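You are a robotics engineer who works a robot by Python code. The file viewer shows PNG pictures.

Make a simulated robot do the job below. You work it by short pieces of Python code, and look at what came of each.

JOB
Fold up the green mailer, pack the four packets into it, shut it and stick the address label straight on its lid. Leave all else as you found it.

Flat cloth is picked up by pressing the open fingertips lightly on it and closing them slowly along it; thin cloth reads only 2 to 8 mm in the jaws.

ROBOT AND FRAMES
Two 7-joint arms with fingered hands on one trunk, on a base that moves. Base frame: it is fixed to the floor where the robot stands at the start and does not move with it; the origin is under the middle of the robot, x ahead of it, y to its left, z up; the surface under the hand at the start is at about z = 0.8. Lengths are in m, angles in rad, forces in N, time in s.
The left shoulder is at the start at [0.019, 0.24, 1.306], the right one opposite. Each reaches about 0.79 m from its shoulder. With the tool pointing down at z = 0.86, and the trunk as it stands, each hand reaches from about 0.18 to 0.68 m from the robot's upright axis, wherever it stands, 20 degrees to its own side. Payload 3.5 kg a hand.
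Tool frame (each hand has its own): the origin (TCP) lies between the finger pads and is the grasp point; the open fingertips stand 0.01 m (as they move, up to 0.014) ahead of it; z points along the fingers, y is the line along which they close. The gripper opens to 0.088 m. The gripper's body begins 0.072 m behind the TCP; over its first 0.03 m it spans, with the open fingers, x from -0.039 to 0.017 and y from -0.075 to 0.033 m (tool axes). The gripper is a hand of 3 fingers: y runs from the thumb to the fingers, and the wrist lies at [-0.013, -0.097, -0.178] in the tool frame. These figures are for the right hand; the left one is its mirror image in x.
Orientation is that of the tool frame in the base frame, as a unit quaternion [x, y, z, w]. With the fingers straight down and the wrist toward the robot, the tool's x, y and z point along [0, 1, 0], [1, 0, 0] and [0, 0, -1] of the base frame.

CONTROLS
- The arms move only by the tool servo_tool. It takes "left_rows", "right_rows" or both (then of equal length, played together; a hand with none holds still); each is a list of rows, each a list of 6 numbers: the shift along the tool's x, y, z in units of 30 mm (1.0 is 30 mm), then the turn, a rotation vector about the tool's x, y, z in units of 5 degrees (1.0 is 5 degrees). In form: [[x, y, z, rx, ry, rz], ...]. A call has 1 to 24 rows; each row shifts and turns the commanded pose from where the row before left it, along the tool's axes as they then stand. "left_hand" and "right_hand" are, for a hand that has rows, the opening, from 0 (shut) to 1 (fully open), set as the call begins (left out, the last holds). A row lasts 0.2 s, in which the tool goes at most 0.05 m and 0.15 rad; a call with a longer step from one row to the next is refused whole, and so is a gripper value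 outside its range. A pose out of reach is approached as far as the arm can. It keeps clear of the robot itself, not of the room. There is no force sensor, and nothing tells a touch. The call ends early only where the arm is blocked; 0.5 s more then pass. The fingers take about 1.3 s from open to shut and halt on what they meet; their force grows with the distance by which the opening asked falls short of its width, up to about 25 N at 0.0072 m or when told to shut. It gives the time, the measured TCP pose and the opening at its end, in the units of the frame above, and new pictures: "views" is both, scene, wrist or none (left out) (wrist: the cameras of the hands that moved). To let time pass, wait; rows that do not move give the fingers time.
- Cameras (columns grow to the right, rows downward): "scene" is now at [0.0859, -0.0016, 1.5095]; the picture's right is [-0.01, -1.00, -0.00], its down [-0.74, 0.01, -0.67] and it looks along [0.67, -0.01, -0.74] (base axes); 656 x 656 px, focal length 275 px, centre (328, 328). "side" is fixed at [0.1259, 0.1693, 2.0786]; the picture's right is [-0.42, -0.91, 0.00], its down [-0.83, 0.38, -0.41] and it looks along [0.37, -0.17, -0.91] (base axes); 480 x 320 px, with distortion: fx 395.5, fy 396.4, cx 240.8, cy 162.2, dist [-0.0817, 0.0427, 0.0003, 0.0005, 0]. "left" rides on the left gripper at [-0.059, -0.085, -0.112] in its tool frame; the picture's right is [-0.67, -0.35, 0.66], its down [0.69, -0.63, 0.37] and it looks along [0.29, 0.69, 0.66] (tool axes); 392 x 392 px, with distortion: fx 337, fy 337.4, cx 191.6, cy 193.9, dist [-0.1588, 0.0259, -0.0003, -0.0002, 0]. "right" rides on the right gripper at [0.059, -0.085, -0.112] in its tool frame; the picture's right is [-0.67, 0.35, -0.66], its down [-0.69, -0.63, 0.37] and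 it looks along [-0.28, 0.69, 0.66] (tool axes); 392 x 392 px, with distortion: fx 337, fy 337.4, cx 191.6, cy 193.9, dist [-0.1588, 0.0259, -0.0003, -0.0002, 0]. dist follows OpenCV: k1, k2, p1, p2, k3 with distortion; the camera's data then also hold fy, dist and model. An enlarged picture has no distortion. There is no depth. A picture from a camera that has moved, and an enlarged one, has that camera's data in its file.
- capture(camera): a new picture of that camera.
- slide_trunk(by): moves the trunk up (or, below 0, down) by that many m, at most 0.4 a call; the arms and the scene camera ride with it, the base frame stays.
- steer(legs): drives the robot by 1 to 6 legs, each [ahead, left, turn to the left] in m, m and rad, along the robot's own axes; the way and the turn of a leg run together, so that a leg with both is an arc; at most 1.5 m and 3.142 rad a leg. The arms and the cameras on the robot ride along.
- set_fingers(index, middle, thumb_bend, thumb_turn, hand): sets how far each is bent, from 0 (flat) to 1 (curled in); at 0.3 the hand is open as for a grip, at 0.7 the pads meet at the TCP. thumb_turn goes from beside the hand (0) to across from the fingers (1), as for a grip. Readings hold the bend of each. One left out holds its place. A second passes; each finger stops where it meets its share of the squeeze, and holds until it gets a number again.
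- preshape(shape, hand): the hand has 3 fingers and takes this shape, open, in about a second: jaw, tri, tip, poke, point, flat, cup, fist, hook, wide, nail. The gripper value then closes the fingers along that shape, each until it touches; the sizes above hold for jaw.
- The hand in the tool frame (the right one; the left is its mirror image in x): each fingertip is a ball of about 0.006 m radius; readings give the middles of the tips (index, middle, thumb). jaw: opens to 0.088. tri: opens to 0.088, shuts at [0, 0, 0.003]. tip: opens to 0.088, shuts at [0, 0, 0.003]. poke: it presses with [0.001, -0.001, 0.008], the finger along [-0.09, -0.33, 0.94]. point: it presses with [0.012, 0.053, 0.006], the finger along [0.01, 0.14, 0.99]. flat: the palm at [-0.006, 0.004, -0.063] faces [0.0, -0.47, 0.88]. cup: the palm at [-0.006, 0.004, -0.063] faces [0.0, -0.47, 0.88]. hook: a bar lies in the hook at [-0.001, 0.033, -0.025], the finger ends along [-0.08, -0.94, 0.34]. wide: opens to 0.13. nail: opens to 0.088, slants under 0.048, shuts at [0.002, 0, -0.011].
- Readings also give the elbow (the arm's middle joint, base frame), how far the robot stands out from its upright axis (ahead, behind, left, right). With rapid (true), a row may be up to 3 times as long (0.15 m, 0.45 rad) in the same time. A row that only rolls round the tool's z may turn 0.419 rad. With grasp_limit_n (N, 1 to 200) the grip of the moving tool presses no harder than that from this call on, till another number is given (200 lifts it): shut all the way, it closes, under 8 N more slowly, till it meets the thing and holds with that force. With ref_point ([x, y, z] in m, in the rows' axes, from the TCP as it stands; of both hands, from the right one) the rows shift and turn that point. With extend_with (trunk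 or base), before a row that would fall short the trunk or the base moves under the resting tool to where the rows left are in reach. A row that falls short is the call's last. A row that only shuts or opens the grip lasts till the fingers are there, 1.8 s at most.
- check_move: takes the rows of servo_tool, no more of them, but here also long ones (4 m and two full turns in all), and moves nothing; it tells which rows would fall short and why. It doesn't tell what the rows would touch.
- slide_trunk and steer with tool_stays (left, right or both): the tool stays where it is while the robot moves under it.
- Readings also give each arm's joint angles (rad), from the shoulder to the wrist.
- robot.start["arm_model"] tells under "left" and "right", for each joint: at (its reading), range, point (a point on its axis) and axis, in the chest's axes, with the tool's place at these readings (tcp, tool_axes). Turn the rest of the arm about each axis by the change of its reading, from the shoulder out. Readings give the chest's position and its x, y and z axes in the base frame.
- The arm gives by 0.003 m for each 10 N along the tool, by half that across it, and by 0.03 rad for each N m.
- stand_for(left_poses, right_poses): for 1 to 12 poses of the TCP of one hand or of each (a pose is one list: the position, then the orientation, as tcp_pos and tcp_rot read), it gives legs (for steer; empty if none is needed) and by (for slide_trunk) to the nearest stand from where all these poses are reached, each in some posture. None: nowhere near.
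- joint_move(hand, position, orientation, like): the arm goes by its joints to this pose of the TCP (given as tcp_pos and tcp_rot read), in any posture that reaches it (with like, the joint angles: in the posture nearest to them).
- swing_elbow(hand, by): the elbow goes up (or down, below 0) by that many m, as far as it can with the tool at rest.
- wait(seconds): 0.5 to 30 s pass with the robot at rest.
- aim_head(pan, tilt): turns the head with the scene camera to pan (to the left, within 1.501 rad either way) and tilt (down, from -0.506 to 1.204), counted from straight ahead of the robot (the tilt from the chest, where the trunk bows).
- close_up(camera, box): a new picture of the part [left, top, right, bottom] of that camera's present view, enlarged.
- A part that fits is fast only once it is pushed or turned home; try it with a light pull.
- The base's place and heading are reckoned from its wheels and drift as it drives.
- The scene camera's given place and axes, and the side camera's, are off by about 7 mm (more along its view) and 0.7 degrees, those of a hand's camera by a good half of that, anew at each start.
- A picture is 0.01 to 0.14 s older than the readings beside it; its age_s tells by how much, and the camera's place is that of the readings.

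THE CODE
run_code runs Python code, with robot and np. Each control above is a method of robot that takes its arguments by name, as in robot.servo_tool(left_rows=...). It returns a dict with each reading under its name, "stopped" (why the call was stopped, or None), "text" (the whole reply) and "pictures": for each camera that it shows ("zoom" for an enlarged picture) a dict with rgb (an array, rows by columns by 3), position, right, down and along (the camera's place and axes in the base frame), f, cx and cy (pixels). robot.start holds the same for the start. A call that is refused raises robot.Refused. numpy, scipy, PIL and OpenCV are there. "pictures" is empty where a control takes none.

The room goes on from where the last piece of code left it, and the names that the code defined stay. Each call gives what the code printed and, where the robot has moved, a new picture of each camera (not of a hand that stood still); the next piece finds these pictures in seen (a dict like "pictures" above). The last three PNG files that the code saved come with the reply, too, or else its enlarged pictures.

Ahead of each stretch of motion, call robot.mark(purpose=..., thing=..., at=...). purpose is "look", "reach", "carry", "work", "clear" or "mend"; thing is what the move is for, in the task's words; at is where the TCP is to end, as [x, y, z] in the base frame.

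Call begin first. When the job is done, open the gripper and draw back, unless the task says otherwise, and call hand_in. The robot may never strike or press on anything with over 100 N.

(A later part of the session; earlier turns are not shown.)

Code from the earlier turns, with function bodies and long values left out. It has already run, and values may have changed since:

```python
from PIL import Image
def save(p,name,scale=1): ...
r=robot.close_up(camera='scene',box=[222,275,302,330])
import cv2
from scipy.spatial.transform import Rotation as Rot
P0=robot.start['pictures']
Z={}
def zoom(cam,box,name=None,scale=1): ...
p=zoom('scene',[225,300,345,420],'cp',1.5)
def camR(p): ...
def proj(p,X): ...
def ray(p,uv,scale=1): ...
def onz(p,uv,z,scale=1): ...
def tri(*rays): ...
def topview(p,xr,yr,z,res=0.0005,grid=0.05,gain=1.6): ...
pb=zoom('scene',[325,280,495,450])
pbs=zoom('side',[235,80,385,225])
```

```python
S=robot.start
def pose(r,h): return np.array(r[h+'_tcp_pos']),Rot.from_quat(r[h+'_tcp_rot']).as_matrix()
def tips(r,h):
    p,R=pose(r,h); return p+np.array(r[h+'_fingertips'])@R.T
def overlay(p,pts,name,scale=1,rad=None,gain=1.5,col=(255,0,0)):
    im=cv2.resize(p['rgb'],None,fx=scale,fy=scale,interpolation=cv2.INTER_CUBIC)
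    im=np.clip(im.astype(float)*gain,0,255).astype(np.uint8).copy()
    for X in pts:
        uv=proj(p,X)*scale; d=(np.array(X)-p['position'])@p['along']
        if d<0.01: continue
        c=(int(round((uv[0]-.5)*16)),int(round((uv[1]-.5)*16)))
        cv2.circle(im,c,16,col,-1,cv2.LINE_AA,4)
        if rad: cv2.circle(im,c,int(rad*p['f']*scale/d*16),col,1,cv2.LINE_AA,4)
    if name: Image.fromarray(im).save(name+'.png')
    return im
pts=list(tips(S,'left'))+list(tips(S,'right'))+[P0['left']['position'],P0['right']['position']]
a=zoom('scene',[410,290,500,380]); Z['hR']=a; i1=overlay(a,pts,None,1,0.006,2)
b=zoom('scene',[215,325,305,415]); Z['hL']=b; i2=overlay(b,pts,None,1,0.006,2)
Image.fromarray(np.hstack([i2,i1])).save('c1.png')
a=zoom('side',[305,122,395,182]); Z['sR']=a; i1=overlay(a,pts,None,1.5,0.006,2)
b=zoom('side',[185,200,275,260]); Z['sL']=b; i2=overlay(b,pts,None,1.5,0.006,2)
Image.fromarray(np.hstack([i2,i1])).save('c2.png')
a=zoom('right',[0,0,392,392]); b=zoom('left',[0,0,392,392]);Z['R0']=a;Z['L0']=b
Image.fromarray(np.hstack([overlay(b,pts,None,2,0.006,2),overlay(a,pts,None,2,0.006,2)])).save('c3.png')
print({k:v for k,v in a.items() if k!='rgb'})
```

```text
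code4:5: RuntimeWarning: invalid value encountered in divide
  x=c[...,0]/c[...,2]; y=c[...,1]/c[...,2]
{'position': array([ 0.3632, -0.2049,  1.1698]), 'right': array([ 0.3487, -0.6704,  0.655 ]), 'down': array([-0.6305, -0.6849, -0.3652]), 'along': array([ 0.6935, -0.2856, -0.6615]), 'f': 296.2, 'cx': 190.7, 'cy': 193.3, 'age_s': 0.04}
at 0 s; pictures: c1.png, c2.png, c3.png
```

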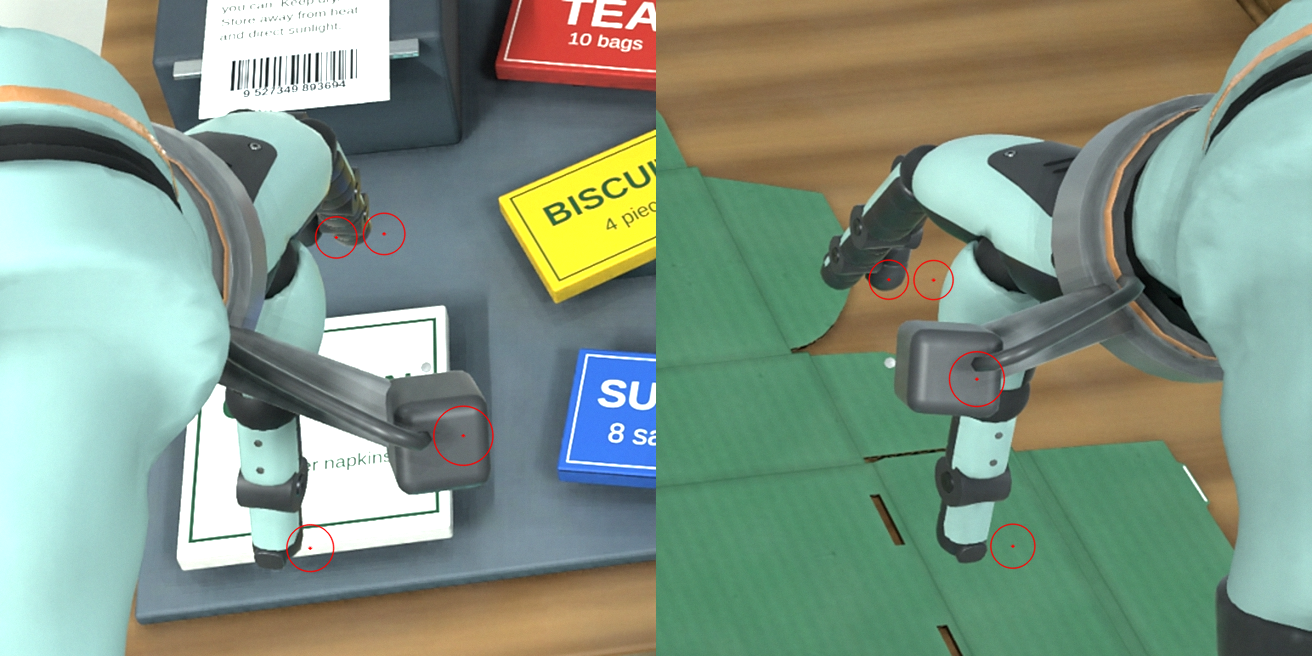

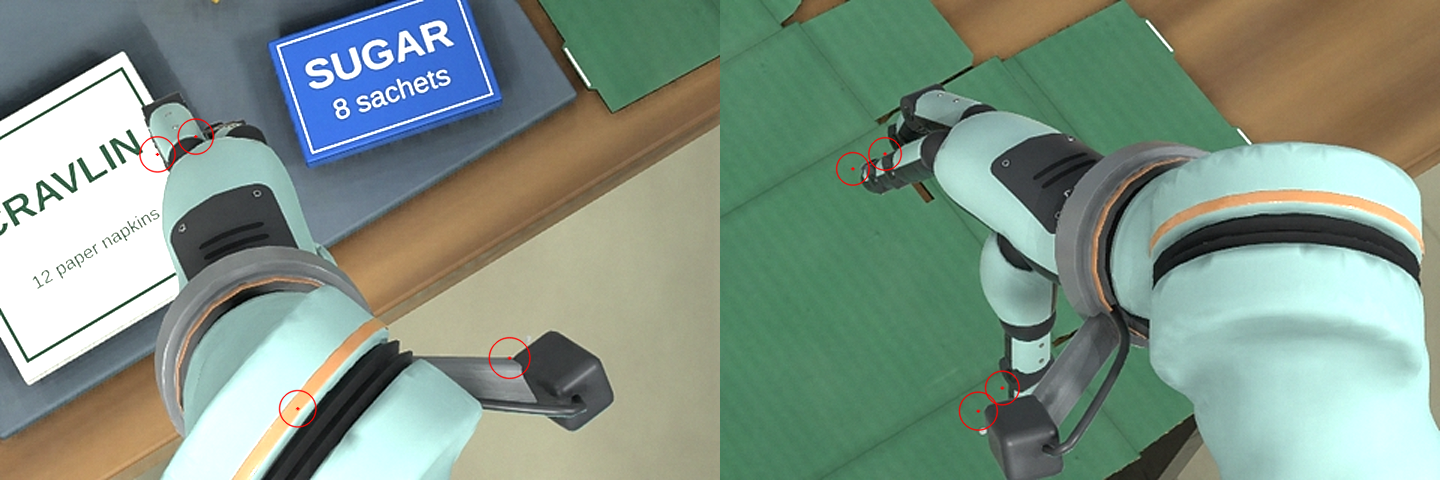

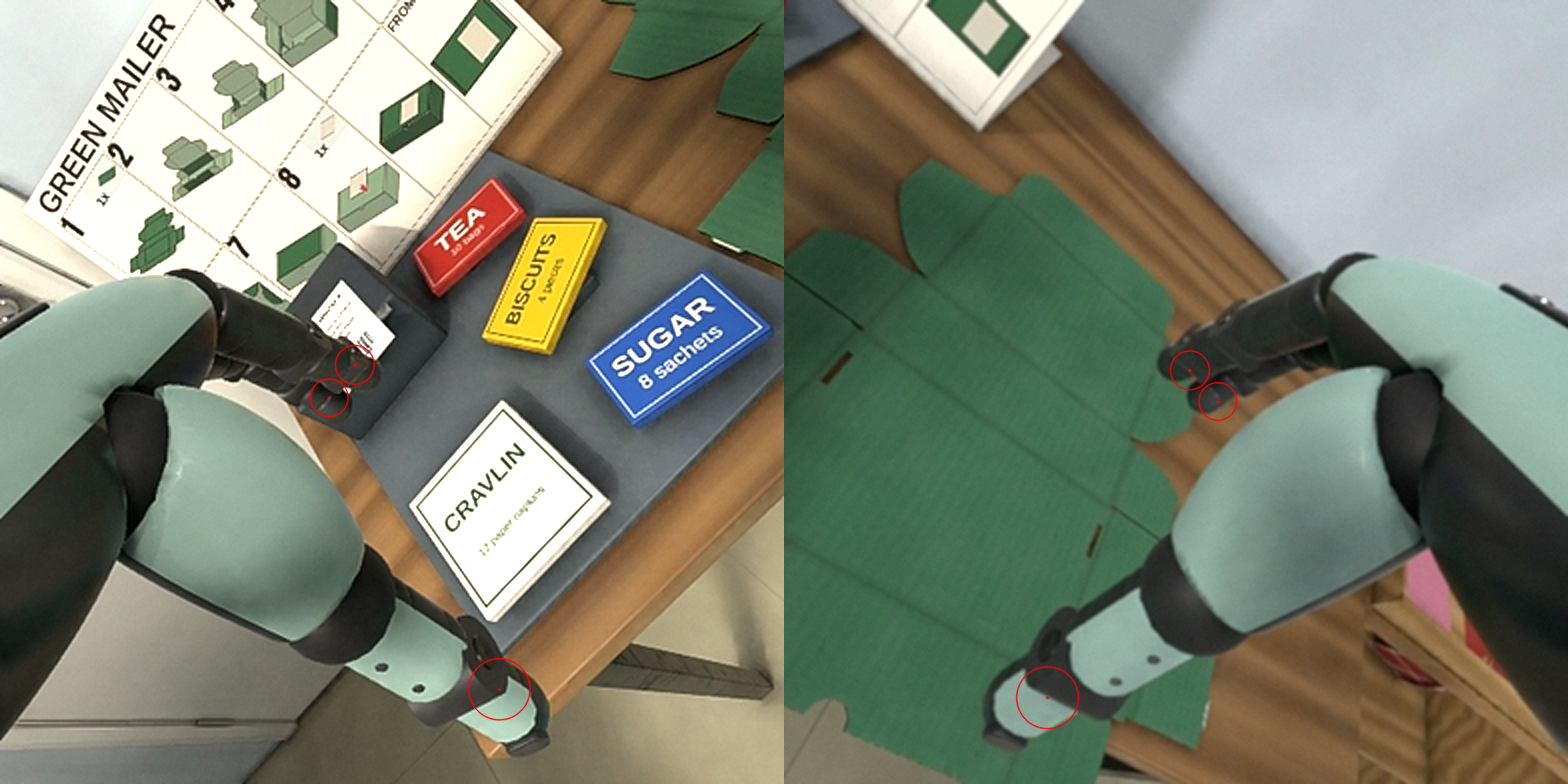

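```python
from scipy.optimize import least_squares
def tv(p,c,r,xr1=0.88,yr1=0.02,res=0.0005,z=0.8): return proj(p,np.array([xr1-r*res,yr1-c*res,z]))
OBS=[] # (point name, cam name, picture, uv)
def ob(n,cam,p,uv,scale=1,sig=0.0007): OBS.append((n,cam,{k:v for k,v in p.items() if k!='rgb'},np.array(uv,float)/scale,sig))
T={'slLB':[(355.5,638),(402.5,665),(371.5,654)],'slLF':[(373.5,772),(418.5,799),None],'slRB':[(766,586),None,(789.5,602)],
'dfL':[(203,268),(254,295),(219,280)],'nL':[(337,444),(386,472),(354,459)],'eL':[(339,577),(386,604),(355,591)],'nR':[(732,395),(786,423),(756,410)],
'iwL':[(71,625),(117,651),None],'card':[(204,134),(258,163),(221,148)],'notch':[(604,913),(648,943),(621,933)],'lidL':[(305,202),(356,230),(326,215)],'lidR':[(699,153),(753,182),None],'dfR':[(815,191),(872,220),None],'iwLf':[(101,857),(143,882),None]}
for n,l in T.items():
    for cam,p,q in zip(['scene','side','right'],[pb,pbs,P0['right']],l):
        if q: ob(n,cam,p,tv(p,*q))
L0=Z['L0']
ob('card','left',L0,(563,48),2); ob('dfL','left',L0,(652,0),2,0.02); ob('iwL','left',L0,(698,231),2)
for n,(s,c,l) in {'teaTL':((373,122),(502,177),(413,257)),'teaTR':((511,82),(727,192),(494,178)),'teaBR':((534,158),(712,292),(526,207)),
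 'bisTL':((449,292),(479,428),(483,336)),'bisTR':((547,178),(711,327),(537,218)),'bisBR':((613,224),(780,423),(607,219)),'bisBL':((517,341),(541,529),(552,349)),
 'sugTL':((554,372),(571,598),(586,362)),'sugTR':((681,333),(806,615),(704,271)),'sugBR':((708,409),(795,750),(773,326)),'sugBL':((581,451),(546,733),(637,425)),
 'napTR':((458,379),(420,549),(504,400)),'napBL':((392,595),(117,830),(494,622)),'napBR':(None,(427,796),(610,503)),'napTL':((315,461),None,(409,505)),
 'labTL':((192,211),(157,147),(311,322)),'labTR':((302,152),(356,130),(345,280)),'labBR':((373,273),(356,318),(393,335)),'labBL':((261,334),(141,337),None),
 'matTR':((502,14),(775,125),(491,151))}.items():
    if s: ob(n,'side',Z['sp'],s,2)
    if c: ob(n,'scene',Z['cp'],c,1.5)
    if l: ob(n,'left',L0,l,2)
KN={}
tl,tr=tips(S,'left'),tips(S,'right')
for i,n in enumerate(['i','m','t']): KN['L0'+n]=tl[i]; KN['R0'+n]=tr[i]
ob('L0t','scene',Z['hL'],(277,545),1,0.0012); ob('L0i','scene',Z['hL'],(350,226),1,0.0015)
ob('R0t','scene',Z['hR'],(309,541),1,0.0012); ob('R0i','scene',Z['hR'],(186,268),1,0.0015); ob('R0m','scene',Z['hR'],(232,272),1,0.0012)
ob('R0i','side',Z['sR'],(158,177),1.5,0.002)
ob('R0i','right',Z['R0'],(1180-784,364),2,0.001); ob('R0m','right',Z['R0'],(1207-784,396),2,0.001); ob('R0t','right',Z['R0'],(1020-784,712),2,0.0012)
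ob('L0i','left',L0,(360,368),2,0.001); ob('L0m','left',L0,(333,401),2,0.001); ob('L0t','left',L0,(515,712),2,0.0012)
CAMS=['scene','side','left','right']; OFF={c:np.zeros(6) for c in CAMS}
def cor(p,cam,off=None):
    o=OFF[cam] if off is None else off
    R=camR(p); R2=R@Rot.from_rotvec(o[3:]).as_matrix(); q=dict(p)
    q['position']=np.array(p['position'])+R@o[:3]; q['right'],q['down'],q['along']=R2.T; return q
def BA(OBS,KN,cams=CAMS,planar=()):
    names=sorted({o[0] for o in OBS if o[0] not in KN}); X0=[]
    for n in names:
        rs=[ray(cor(o[2],o[1]),o[3]) for o in OBS if o[0]==n]
        X0.append(tri(*rs)[0] if len(rs)>1 else rs[0][0]+rs[0][1]*0.5)
    def res(v,det=False):
        off={c:v[6*i:6*i+6] for i,c in enumerate(cams)}; X=dict(zip(names,v[6*len(cams):-1].reshape(-1,3))); X.update(KN); r=[];dd=[]
        for n,c,p,uv,sig in OBS:
            q=cor(p,c,off.get(c,OFF[c])); d=(X[n]-q['position'])@q['along']
            e=(proj(q,X[n])-uv)*d/p['f']; r+=list(e/sig); dd.append((n,c,e))
        for c in cams:
            k=0.6 if c in('left','right') else 1
            r+=list(off[c][:3]/(np.array([.005,.005,.008])*k))+list(off[c][3:]/(0.009*k))
        for n in planar: r.append((X[n][2]-v[-1])/0.001)
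        r.append((v[-1]-0.802)/0.02)
        return (off,X,dd,v[-1]) if det else np.array(r)
    s=least_squares(res,np.r_[np.concatenate([OFF[c] for c in cams]),np.ravel(X0),0.8],loss='soft_l1',x_scale=0.01)
    return res(s.x,True)
off,X,dd,zp=BA(OBS,KN,planar=['slLB','slLF','slRB','nL','eL','nR'])
for c in off: print(c,off[c][:3]*1000,np.degrees(off[c][3:]))
for n in X: print(n,X[n])
print(zp)
print([(n,c,np.round(e*1000,1)) for n,c,e in dd if np.linalg.norm(e)>0.001])
```

```text
scene [ 1.2304 -0.1577 -2.9113] [-0.2524  0.8546 -0.0794]
side [ 0.3318 -0.7871 -1.6486] [ 0.0921 -0.4963 -0.1724]
left [-2.1872 -1.5368  4.1442] [ 0.1534  0.1228 -0.1332]
right [3.2335 1.4147 5.5248] [-0.0909  0.0928 -0.0742]
bisBL [0.5553 0.0914 0.8261]
bisBR [0.6028 0.0046 0.8263]
bisTL [0.6026 0.1185 0.8276]
bisTR [0.6488 0.0317 0.8293]
card [ 0.8053 -0.098   0.8028]
dfL [ 0.74   -0.0969  0.8013]
dfR [ 0.7798 -0.4059  0.7998]
eL [ 0.586  -0.1638  0.801 ]
iwL [ 0.5633 -0.0291  0.7981]
iwLf [ 0.446  -0.0433  0.801 ]
labBL [0.6048 0.2343 0.8792]
labBR [0.6121 0.1582 0.8831]
labTL [0.6987 0.2454 0.88  ]
labTR [0.7074 0.1697 0.8805]
lidL [ 0.7748 -0.1488  0.7987]
lidR [ 0.7987 -0.3469  0.7998]
matTR [0.7861 0.0083 0.8023]
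nL [ 0.652  -0.1634  0.801 ]
nR [ 0.6771 -0.3629  0.8007]
napBL [0.437  0.2213 0.8277]
napBR [0.4347 0.118  0.854 ]
napTL [0.5338 0.2339 0.8307]
napTR [0.5467 0.1347 0.8283]
notch [ 0.4166 -0.2952  0.8024]
slLB [ 0.5553 -0.172   0.801 ]
slLF [ 0.4882 -0.1805  0.8009]
slRB [ 0.5812 -0.3792  0.8009]
sugBL [0.4727 0.0835 0.826 ]
sugBR [ 0.4656 -0.0002  0.8257]
sugTL [0.5265 0.0789 0.8266]
sugTR [ 0.5174 -0.004   0.8277]
teaBR [0.664  0.0318 0.832 ]
teaTL [0.7348 0.1212 0.8248]
teaTR [0.7242 0.0271 0.826 ]
L0i [0.4324 0.1229 1.039 ]
R0i [ 0.4959 -0.2588  1.0556]
L0m [0.4326 0.1371 1.0372]
R0m [ 0.4968 -0.2732  1.0543]
L0t [0.3333 0.1281 1.0387]
R0t [ 0.3969 -0.2638  1.0566]
0.8009040770612029
[('card', 'right', array([ 0.8, -0.6])), ('card', 'left', array([2.8, 0.7])), ('dfL', 'left', array([-34. ,  57.5])), ('iwL', 'left', array([ 0.7, -0.8])), ('teaTL', 'side', array([-1.1,  0.8])), ('teaTL', 'left', array([ 0.6, -1.1])), ('teaTR', 'side', array([-1.2,  0.2])), ('teaTR', 'left', array([ 0.8, -0.8])), ('teaBR', 'side', array([ 2.1, -0.6])), ('teaBR', 'left', array([-1.1,  0.4])), ('bisBR', 'left', array([-1.8, -0. ])), ('bisBL', 'left', array([-3.4,  0. ])), ('napBL', 'side', array([0. , 1.2])), ('napBL', 'left', array([-2.8, -1.5])), ('napBR', 'scene', array([-1.1,  0.1])), ('labTL', 'left', array([-18.1,  25.2])), ('labBR', 'scene', array([-0.4, -1.9])), ('L0t', 'scene', array([-0.2, -1.9])), ('R0t', 'scene', array([ 0.3, -1.4])), ('R0i', 'scene', array([1.3, 1.4])), ('R0t', 'right', array([ 0.5, -1.4])), ('L0m', 'left', array([0.2, 1. ]))]
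at 0 s; pictures: none, as the robot has not moved
```

```python
OBS=[o for o in OBS if (o[0],o[1]) not in [('dfL','left'),('labTL','left'),('card','left'),('bisBL','left'),('napBL','left'),('bisBR','left')] and o[0]!='napBR']
off,X,dd,zp=BA(OBS,KN,planar=['slLB','slLF','slRB','nL','eL','nR'])
OFF.update(off); X0=dict(X)
for c in off: print(c,off[c][:3]*1000,np.degrees(off[c][3:]))
print(zp, {k:X[k] for k in ['dfL','dfR','iwL','iwLf','notch','lidL','lidR']})
def boxview(p,C,th,ur,vr,z,res=0.0005,grid=0.02,gain=1.8):
    eu=np.array([np.cos(th),np.sin(th),0]); ev=np.array([-np.sin(th),np.cos(th),0])
    us=np.arange(ur[1],ur[0],-res); vs=np.arange(vr[1],vr[0],-res)
    U,V=np.meshgrid(us,vs,indexing='ij'); W=np.array([C[0],C[1],z])+U[...,None]*eu+V[...,None]*ev
    uv=proj(p,W).astype(np.float32)-0.5
    im=cv2.remap(p['rgb'],uv[...,0],uv[...,1],cv2.INTER_CUBIC); im=np.clip(im.astype(float)*gain,0,255).astype(np.uint8).copy()
    if grid:
        for x in np.arange(np.ceil(ur[0]/grid)*grid,ur[1],grid):
            r_=int(round((ur[1]-x)/res)); cv2.putText(im,'%d'%round(x*1000),(2,r_+4),0,0.4,(255,255,0),1)
            for y in np.arange(np.ceil(vr[0]/grid)*grid,vr[1],grid):
                cv2.drawMarker(im,(int(round((vr[1]-y)/res)),r_),(255,255,0),cv2.MARKER_CROSS,3,1)
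        for y in np.arange(np.ceil(vr[0]/grid)*grid,vr[1],grid):
            cv2.putText(im,'%d'%round(y*1000),(int(round((vr[1]-y)/res))-12,12),0,0.35,(255,255,0),1)
    return im
C0=(X['slLF']+X['slRB'])/2; d=X['slLB']-X['slRB']; th0=np.arctan2(-d[0],d[1]); print(C0,np.degrees(th0),np.linalg.norm(d))
Image.fromarray(boxview(cor(pb,'scene'),C0,th0,(-0.15,0.34),(-0.27,0.27),zp,res=0.0004)).save('t1.png')
zoom('scene',[328,335,398,405],'z1',1.5);zoom('left',[270,0,392,140],'z2',2.5)
# base front
for uv in [(320,507),(240,512),(410,512),(200,570),(450,570)]: print([onz(cor(P0['scene'],'scene'),uv,z) for z in (0.3,0.6)])
for uv in [(240,428),(340,412),(500,392),(350,278),(470,265),(232,330)]: print(onz(cor(P0['scene'],'scene'),uv,0.8))
```

```text
scene [ 2.2707 -1.103  -2.8393] [-0.2787  0.8014  0.0631]
side [ 0.7079 -0.7118 -1.5148] [ 0.1205 -0.5226 -0.1229]
left [-2.2414 -0.4036  4.3291] [ 0.3436  0.1433 -0.3255]
right [3.1804 1.2163 6.9799] [-0.1704  0.0852 -0.0284]
0.7992586300443076 {'dfL': array([ 0.7417, -0.0973,  0.7995]), 'dfR': array([ 0.7816, -0.4072,  0.7972]), 'iwL': array([ 0.5635, -0.0292,  0.7988]), 'iwLf': array([ 0.4468, -0.0432,  0.8007]), 'notch': array([ 0.4175, -0.2956,  0.8005]), 'lidL': array([ 0.7765, -0.1494,  0.7968]), 'lidR': array([ 0.8004, -0.3479,  0.7975])}
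[ 0.5357 -0.2803  0.7993] 7.033453399761236 0.20904344517376208
[array([0.277 , 0.0113, 0.3   ]), array([0.2294, 0.0075, 0.6   ])]
[array([0.2663, 0.3066, 0.3   ]), array([0.2214, 0.2297, 0.6   ])]
[array([ 0.2555, -0.3226,  0.3   ]), array([ 0.2132, -0.2437,  0.6   ])]
[array([0.1074, 0.4068, 0.3   ]), array([0.1018, 0.3052, 0.6   ])]
[array([ 0.0921, -0.4203,  0.3   ]), array([ 0.0903, -0.3172,  0.6   ])]
[0.3769 0.2146 0.8   ]
[ 0.4173 -0.0495  0.8   ]
[ 0.4719 -0.5167  0.8   ]
[ 1.0072 -0.1195  0.8   ]
[ 1.0963 -0.6586  0.8   ]
[0.7211 0.3089 0.8   ]
at 0 s; pictures: t1.png, z1.png, z2.png
```

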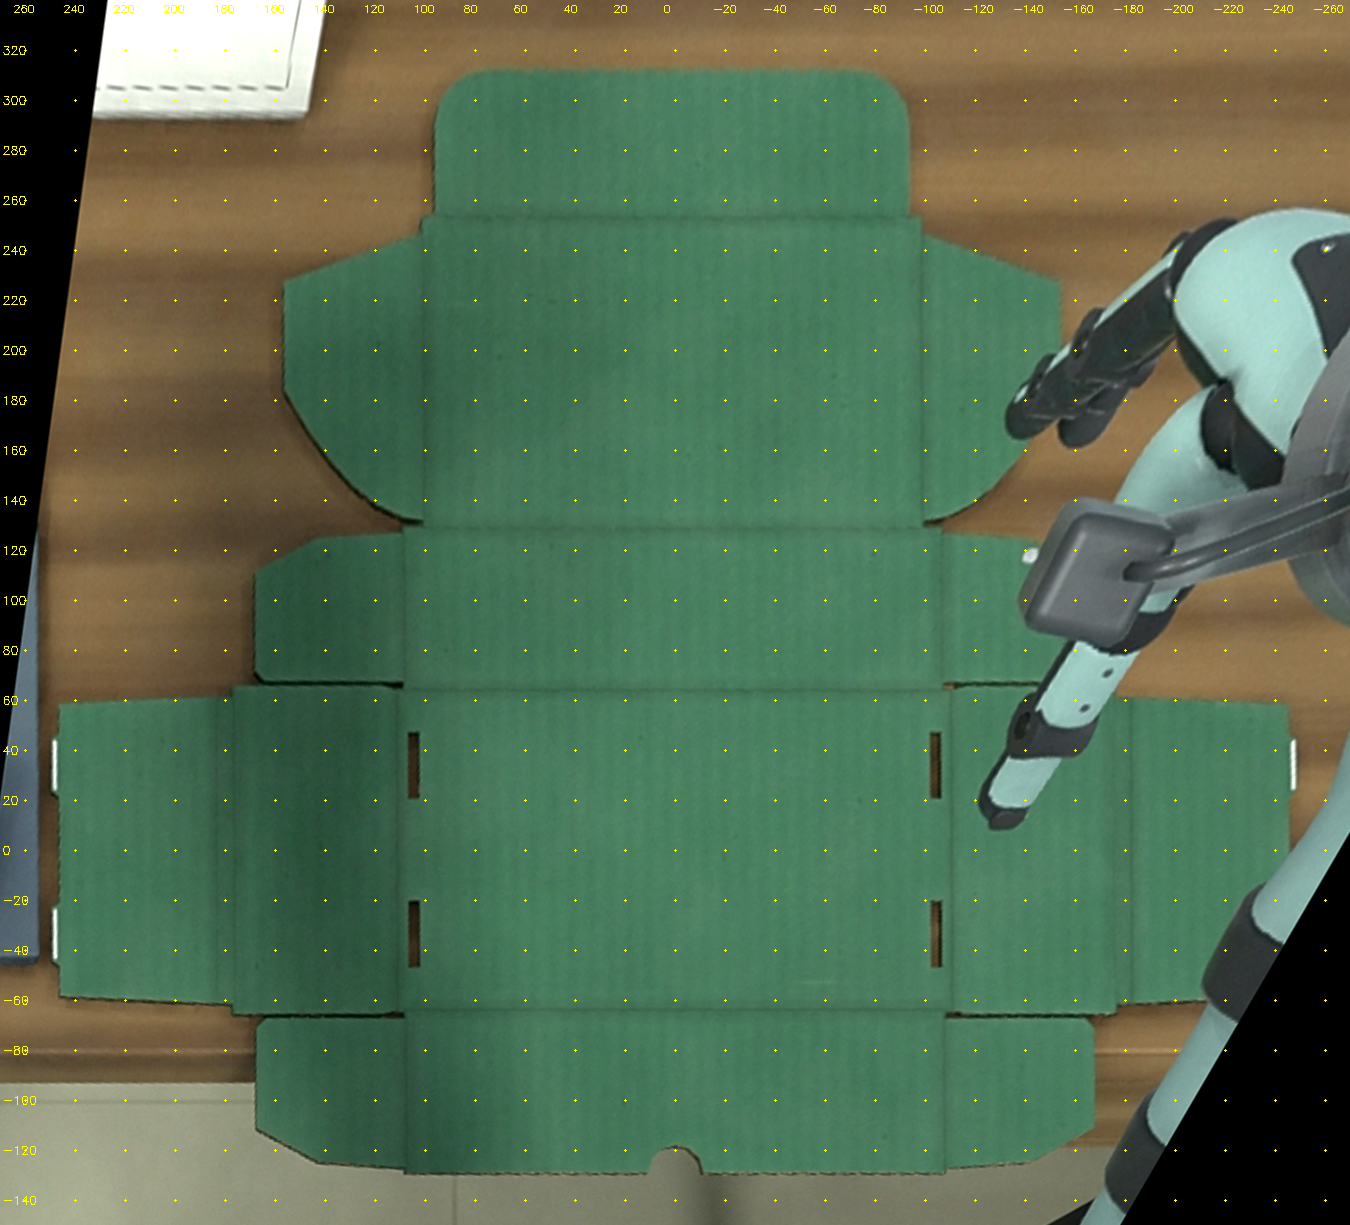

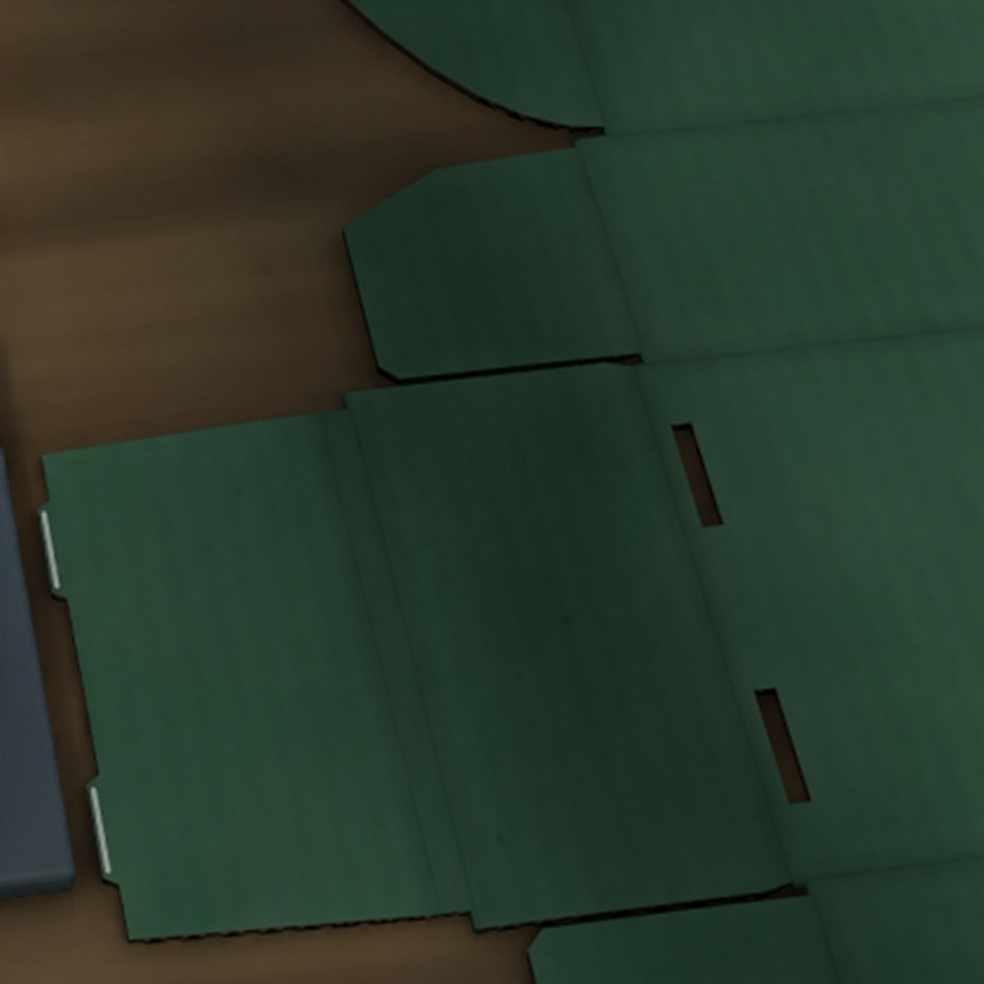

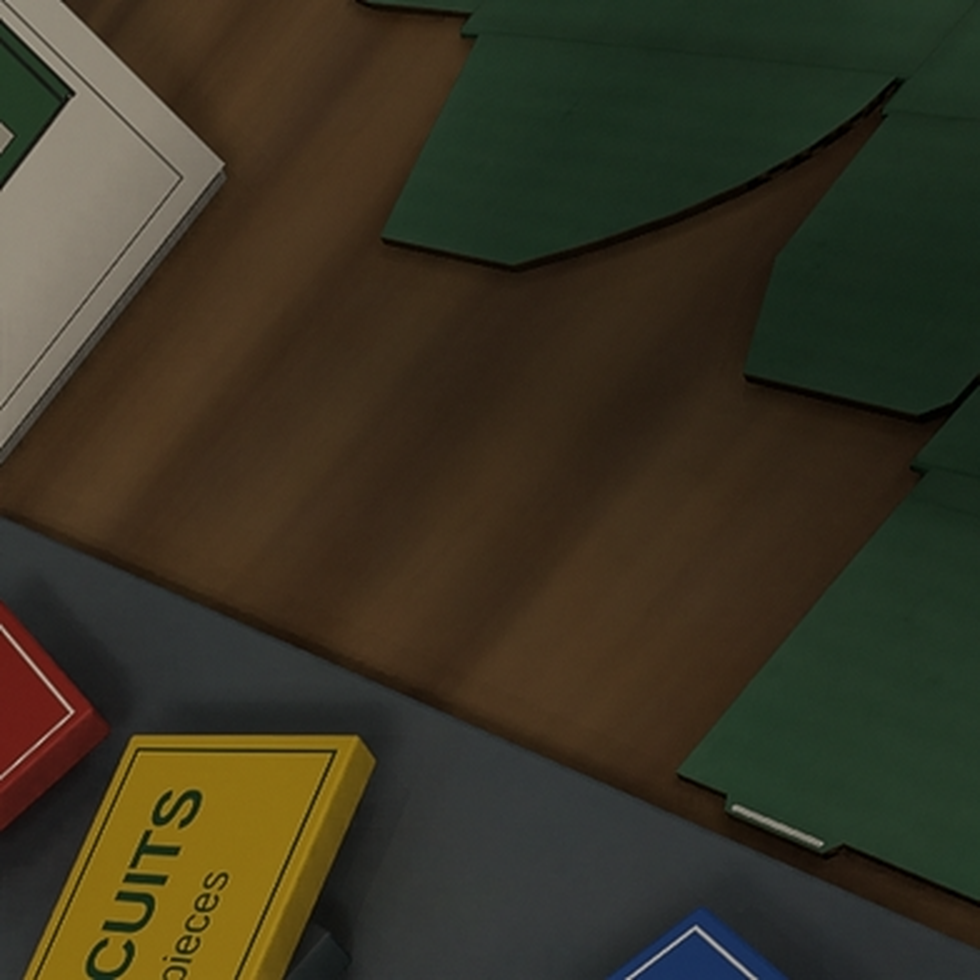

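```python
from scipy.spatial.transform import Slerp
D=np.radians
def Rx(a): return Rot.from_rotvec([D(a),0,0]).as_matrix()
def Ry(a): return Rot.from_rotvec([0,D(a),0]).as_matrix()
def Rz(a): return Rot.from_rotvec([0,0,D(a)]).as_matrix()
DOWN=np.array([[0,1,0],[1,0,0],[0,0,-1.]]).T
def pitch(a): return Ry(-a)     # fingers swing forward (+u)
def lean(a): return Rx(a)       # fingers swing to the left (+v)
class Fr:
    def __init__(s,C,th): s.C=np.array(C,float); s.th=th; s.R=Rz(np.degrees(th))
    def w(s,p): return s.C+(np.array(p,float)/1000)@s.R.T
    def b(s,X): return (np.array(X)-s.C)@s.R*1000
    def pose(s,p,R,tip=(0,0,0)): return (s.w(p)-s.R@R@(np.array(tip)/1000),s.R@R)
def rows_of(start,poses):
    p,R=start; out=[]
    for q,Q in poses:
        out.append([float(x) for x in np.r_[R.T@(q-p)/0.03,Rot.from_matrix(R.T@Q).as_rotvec()/D(5)]]); p,R=q,Q
    return out
def chk(h,start,poses,show=True):
    r=robot.check_move(**{h+'_rows':rows_of(start,poses)})
    if show: print(h,r['text'])
    return r
HANG=Rz(90)@DOWN   # left hand, fingers on the left, thumb on the right
INL=Rz(-90)@DOWN   # left hand, thumb on the left
for dist,dz in [(0.42,0.10),(0.45,0.10),(0.42,0.0)]:
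    F=Fr([dist,0,0.8+dz],0); print('---',dist,dz)
    TH=(0,-50,1)
    chk('right',pose(S,'right'),[F.pose((-150,-35,60),pitch(45)@DOWN,TH),F.pose((-112,-35,-22),pitch(50)@DOWN,TH),F.pose((-50,-35,40),pitch(0)@DOWN,TH),F.pose((-64,-35,35),DOWN),F.pose((-114,-35,28),pitch(18)@DOWN)])
    chk('left',pose(S,'left'),[F.pose((0,70,60),lean(-30)@HANG),F.pose((0,70,8),lean(-30)@HANG),F.pose((150,200,60),pitch(20)@lean(-55)@HANG),F.pose((165,130,40),pitch(20)@lean(-55)@HANG),F.pose((120,130,110),pitch(50)@lean(-55)@HANG),F.pose((24,130,140),pitch(80)@lean(-55)@HANG),F.pose((-46,130,122),pitch(100)@lean(-55)@HANG)])
```

```text
--- 0.42 0.1
right every row is in reach
right fingertips at the last pose, as now bent (base frame): [[0.353, -0.029, 0.943], [0.355, -0.043, 0.943], [0.259, -0.034, 0.913]]
left left hand would fall short: row 1, 2 (row 1: the arm would meet the robot's body; short by 0.038 m and 0.611 rad; another posture of the arm reaches the last pose; with extend_with the robot looks for a place from which the rows are in reach)
left fingertips at the last pose, as now bent (base frame): [[0.414, 0.157, 1.035], [0.418, 0.157, 1.021], [0.334, 0.101, 1.016]]
--- 0.45 0.1
right every row is in reach
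right fingertips at the last pose, as now bent (base frame): [[0.383, -0.029, 0.943], [0.385, -0.043, 0.943], [0.289, -0.034, 0.913]]
left every row is in reach
left fingertips at the last pose, as now bent (base frame): [[0.444, 0.157, 1.035], [0.448, 0.157, 1.021], [0.364, 0.101, 1.016]]
--- 0.42 0.0
right right hand would fall short: row 2 (row 2: the arm would meet the robot's body; short by 0.023 m and 0.017 rad; another posture of the arm reaches the last pose; with extend_with the robot looks for a place from which the rows are in reach)
right fingertips at the last pose, as now bent (base frame): [[0.354, -0.029, 0.843], [0.355, -0.043, 0.843], [0.259, -0.034, 0.813]]
left every row is in reach
left fingertips at the last pose, as now bent (base frame): [[0.414, 0.157, 0.935], [0.418, 0.157, 0.921], [0.334, 0.101, 0.916]]
at 0 s; pictures: scene, side
```

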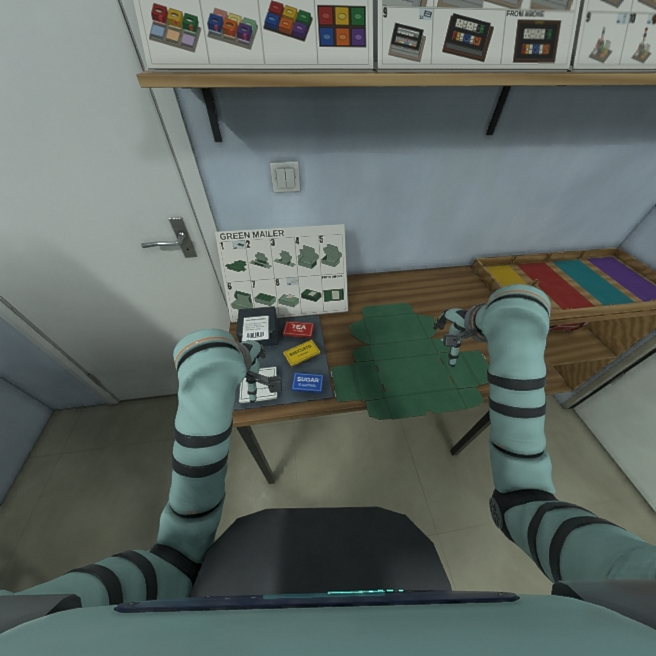

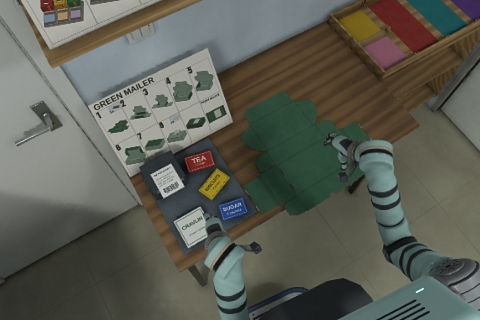

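```python
F0=Fr([C0[0],C0[1],0.7985],th0)
tgt=F0.w((-450,0,0)); disp=tgt[:2]-np.array(S['robot x, y, heading'][:2]); leg=(Rz(-np.degrees(th0)/2)[:2,:2]@disp)
robot.mark(purpose='reach',thing='green mailer',at=[float(x) for x in F0.w((-5,-264,160))])
r=robot.steer(legs=[[float(leg[0]),float(leg[1]),float(th0)]]); print(r['stopped'],r['robot x, y, heading'],tgt)
r=robot.slide_trunk(by=-0.10); print(r['text']); LAST=r
```

```text
None [0.0813, -0.3494, 0.111] [ 0.0891 -0.3354  0.7985]
t: 4.6
left_tcp_pos: [0.447, -0.1763, 0.9411]
left_tcp_rot: [0.666, 0.746, 0.001, -0.002]
left_gripper_width: 0.0876
left_shape: jaw
left_bend: [0.3, 0.3, 0.3, 0.97]
left_fingertips: [[-0.005, 0.0493, 0.0013], [0.0092, 0.0495, 0.0031], [0.0002, -0.0498, 0.0016]]
left_joint angles: [0.325, 0.218, -0.429, 2.365, 0.937, -2.485, 1.518]
left_elbow: [0.1878, -0.0474, 0.9207]
right_tcp_pos: [0.5551, -0.5578, 0.9586]
right_tcp_rot: [0.666, 0.746, -0.001, -0.001]
right_gripper_width: 0.0876
right_shape: jaw
right_bend: [0.3, 0.3, 0.3, 0.97]
right_fingertips: [[0.005, 0.0493, 0.0018], [-0.0094, 0.0502, 0.0031], [0.0, -0.0497, 0.001]]
right_joint angles: [0.37, 0.197, 0.14, 2.208, 1.061, -2.351, 0.96]
right_elbow: [0.2688, -0.6219, 0.9295]
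trunk travel left (down, up): [-0.28, 0.175]
robot x, y, heading: [0.0813, -0.3492, 0.111]
stands out: [0.511, 0.23, 0.355, 0.348]
chest position: [0.0774, -0.348, 1.2044]
chest axes: [[0.9901, 0.113, -0.0833], [-0.1134, 0.9936, 0.0005], [0.0829, 0.009, 0.9965]]
head pan, tilt: [-0.009, 0.815]
at 5 s; pictures: scene, right, left, side
```

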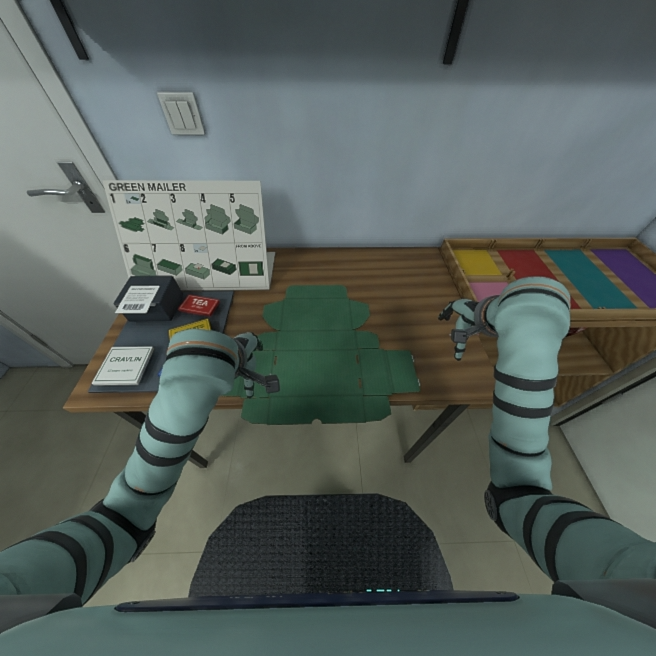

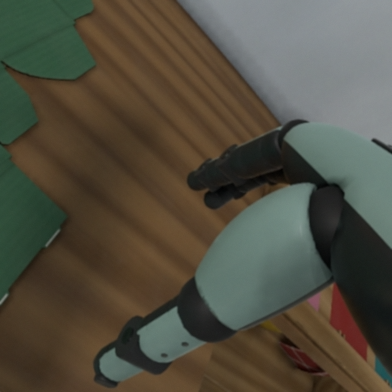

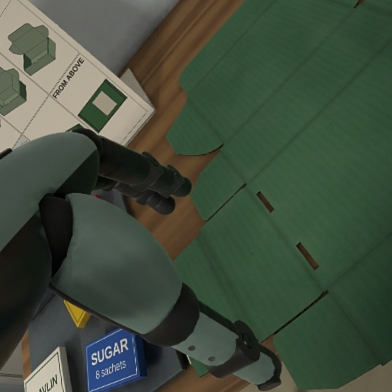

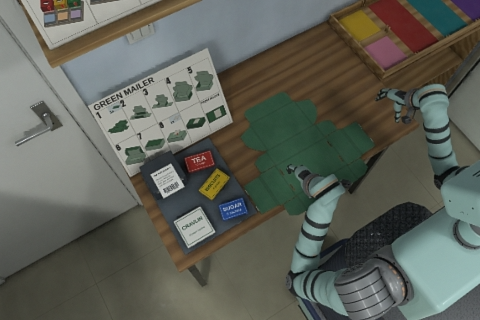

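```python
P1=dict(seen); 
pb1=zoom('scene',[220,265,430,440]); 
ims=[boxview(cor(p,c),C0,th0,(-0.15,0.34),(-0.27,0.27),0.80,res=0.0005) for p,c in [(pb1,'scene'),(P1['left'],'left'),(P1['right'],'right')]]
for i,im in enumerate(ims): Image.fromarray(im).save('t%d.png'%(i+1))
```

```text
at 5 s; pictures: t1.png, t2.png, t3.png
```

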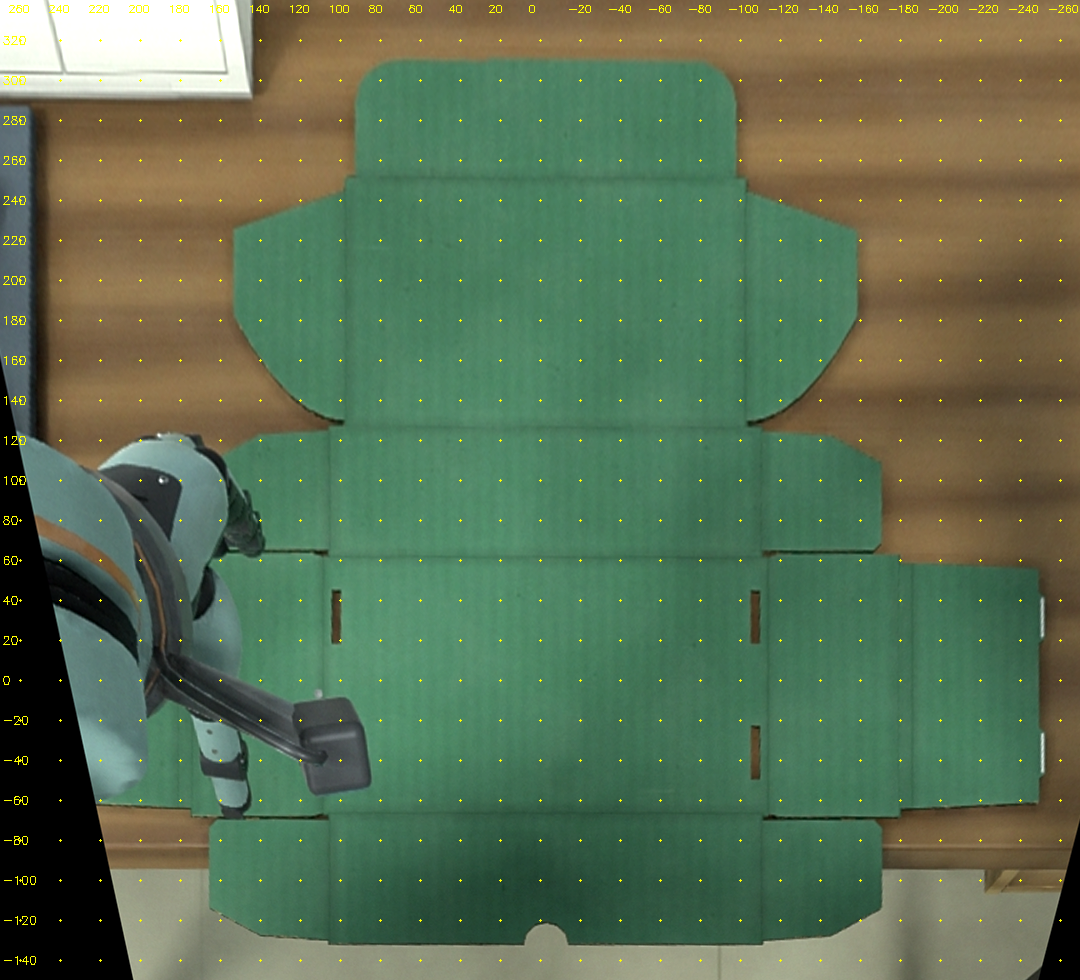

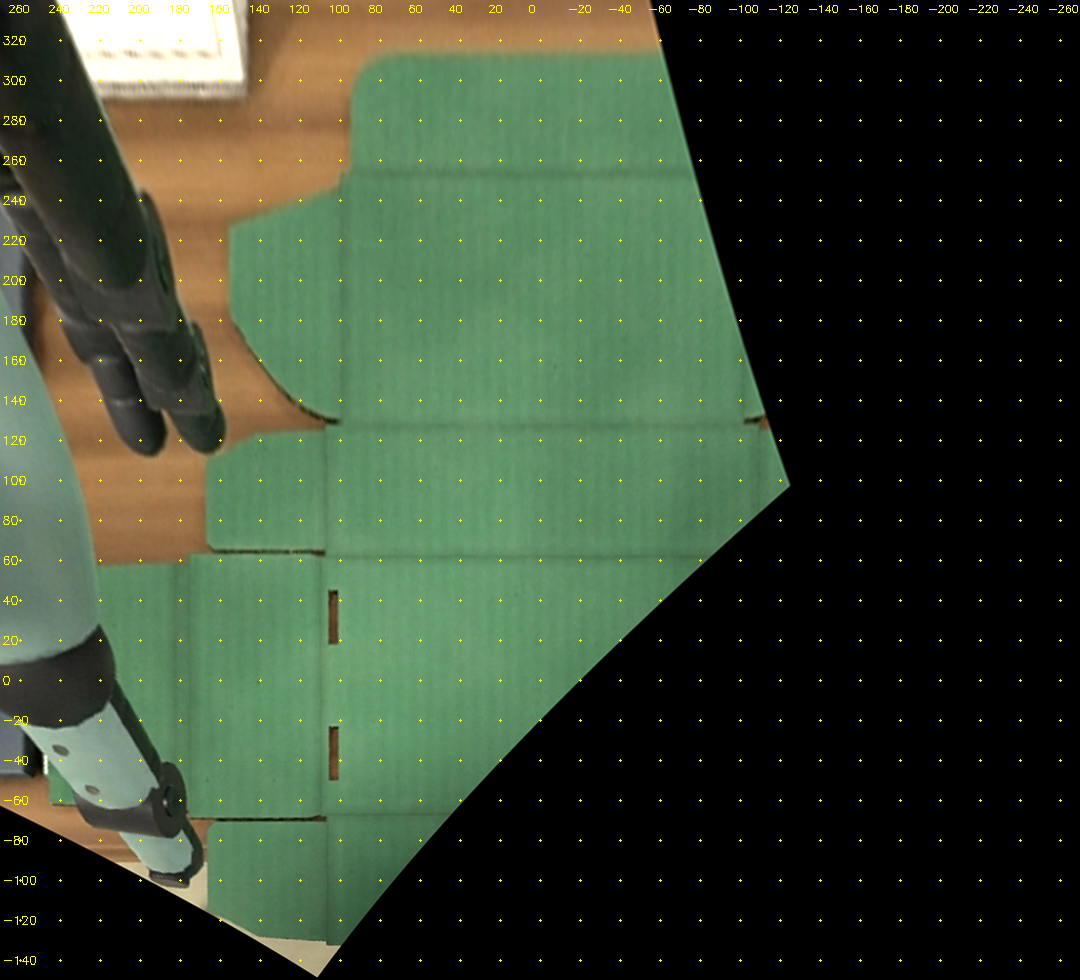

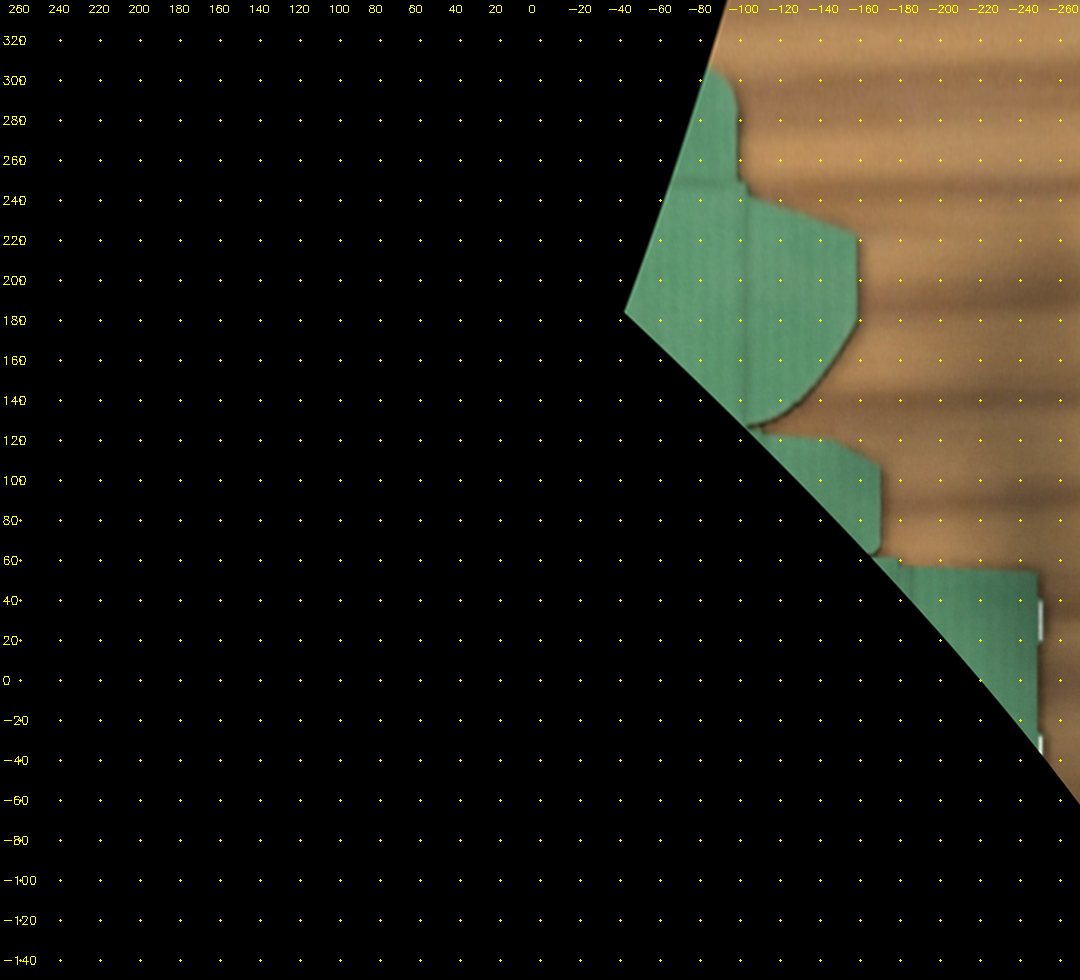

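```python
F=Fr(F0.w((-2.3,-2.3,0.5)),th0); print(F.C)
CMD={h:pose(LAST,h) for h in('left','right')}
def ang(A,B): return np.linalg.norm(Rot.from_matrix(A.T@B).as_rotvec())
def path(start,keys,step=0.035,astep=0.125,n=None,ease=True,smooth=2):
    ks=[start]+list(keys); cost=[max(np.linalg.norm(b[0]-a[0])/step,ang(a[1],b[1])/astep,1e-6) for a,b in zip(ks,ks[1:])]
    s=np.r_[0,np.cumsum(cost)]; P=np.array([k[0] for k in ks]); sl=Slerp(s,Rot.from_matrix([k[1] for k in ks]))
    m=int(np.ceil(s[-1]+(1.0 if ease else 0)-1e-6)); m=max(m,1)
    if n: m=max(m,n)
    w=np.ones(m)
    if ease and m>2: w[0]=w[-1]=0.5
    t=np.minimum(np.cumsum(w)/w.sum()*s[-1],s[-1])
    return [(np.array([np.interp(x,s,P[:,i]) for i in range(3)]),sl(x).as_matrix()) for x in t]
def both(kl,kr,**kw):
    n=max(len(path(CMD['left'],kl,**kw)),len(path(CMD['right'],kr,**kw)))
    return path(CMD['left'],kl,n=n,**kw),path(CMD['right'],kr,n=n,**kw)
def report(r,hs=('left','right')):
    for h in hs:
        p,R=pose(r,h); e=(p-CMD[h][0])@F.R*1000; er=np.degrees(Rot.from_matrix(R@CMD[h][1].T).as_rotvec())@F.R
        print(h,'tcp',np.round(F.b(p),1),'err',np.round(e,1),'rot',np.round(er,1),'w',r[h+'_gripper_width'],'tips',np.round(F.b(tips(r,h)),1).tolist(),'elb',np.round(F.b(r[h+'_elbow'])))
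def check(left=None,right=None):
    kw={}
    n=max(len(left or []),len(right or []))
    idx=list(range(n)) if n<=24 else sorted(set(np.linspace(0,n-1,24).round().astype(int)))
    for h,ps in(('left',left),('right',right)):
        if ps: kw[h+'_rows']=rows_of(CMD[h],[ps[min(i,len(ps)-1)] for i in idx])
    t=robot.check_move(**kw)['text']; t='\n'.join(l for l in t.split('\n') if 'fingertips at' not in l); print('CHECK:',t); return 'short' not in t
def go(left=None,right=None,lh=None,rh=None,quiet=False,**kw):
    global LAST
    n=max(len(left or []),len(right or [])); ps={h:(p+[p[-1]]*(n-len(p))) for h,p in(('left',left),('right',right)) if p}
    nch=-(-n//24); sz=-(-n//nch)
    for i in range(0,n,sz):
        a={h+'_rows':rows_of(CMD[h],p[i:i+sz]) for h,p in ps.items()}
        if i==0:
            if lh is not None: a['left_hand']=lh
            if rh is not None: a['right_hand']=rh
        r=robot.servo_tool(**a,**kw); LAST=r
        for h,p in ps.items(): CMD[h]=p[i:i+sz][-1]
        if r['stopped']:
            print('STOPPED',r['stopped']); report(r,ps)
            for h in ps: CMD[h]=pose(r,h)
            raise RuntimeError('stopped')
    if not quiet: report(r,ps)
    return r
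def mark(purpose,thing,p): robot.mark(purpose=purpose,thing=thing,at=[float(x) for x in (p[0] if isinstance(p,tuple) else p)])
TH=(0,-50,1)
def fw(theta,phi,r=45,v=-40,extra=0):
    d=np.array([-np.cos(D(theta)),0,np.sin(D(theta))]); n=np.array([-np.sin(D(theta)),0,-np.cos(D(theta))]); de=phi-(90-theta)
    off=(7.5/np.cos(D(de))+(65-r)*np.tan(D(-de)) if de<0 else 7.5)+extra
    return F.pose(np.array([-64,v,0.8])+r*d+off*n,pitch(phi)@DOWN,TH)
RH=lean(-35)@HANG
kl=[F.pose((5,85,90),lean(-25)@Rz(-20)@HANG),F.pose((10,70,20),RH)]
kr=[F.pose((-150,-120,90),pitch(30)@DOWN,TH),F.pose((-158,-45,15),pitch(48)@DOWN,TH),F.pose((-148,-40,-18),pitch(50)@DOWN,TH)]
pl,pr=both(kl,kr); print(len(pl))
arc=[fw(t,50-t*0.5) for t in range(0,126,25)]
check(pl,pr); check(pl[::3]+[pl[-1]]*7,pr[::3]+[pr[-1]]+arc)
```

```text
[ 0.5337 -0.2829  0.799 ]
15
CHECK: every row is in reach
CHECK: every row is in reach
at 5 s; pictures: scene, side
```

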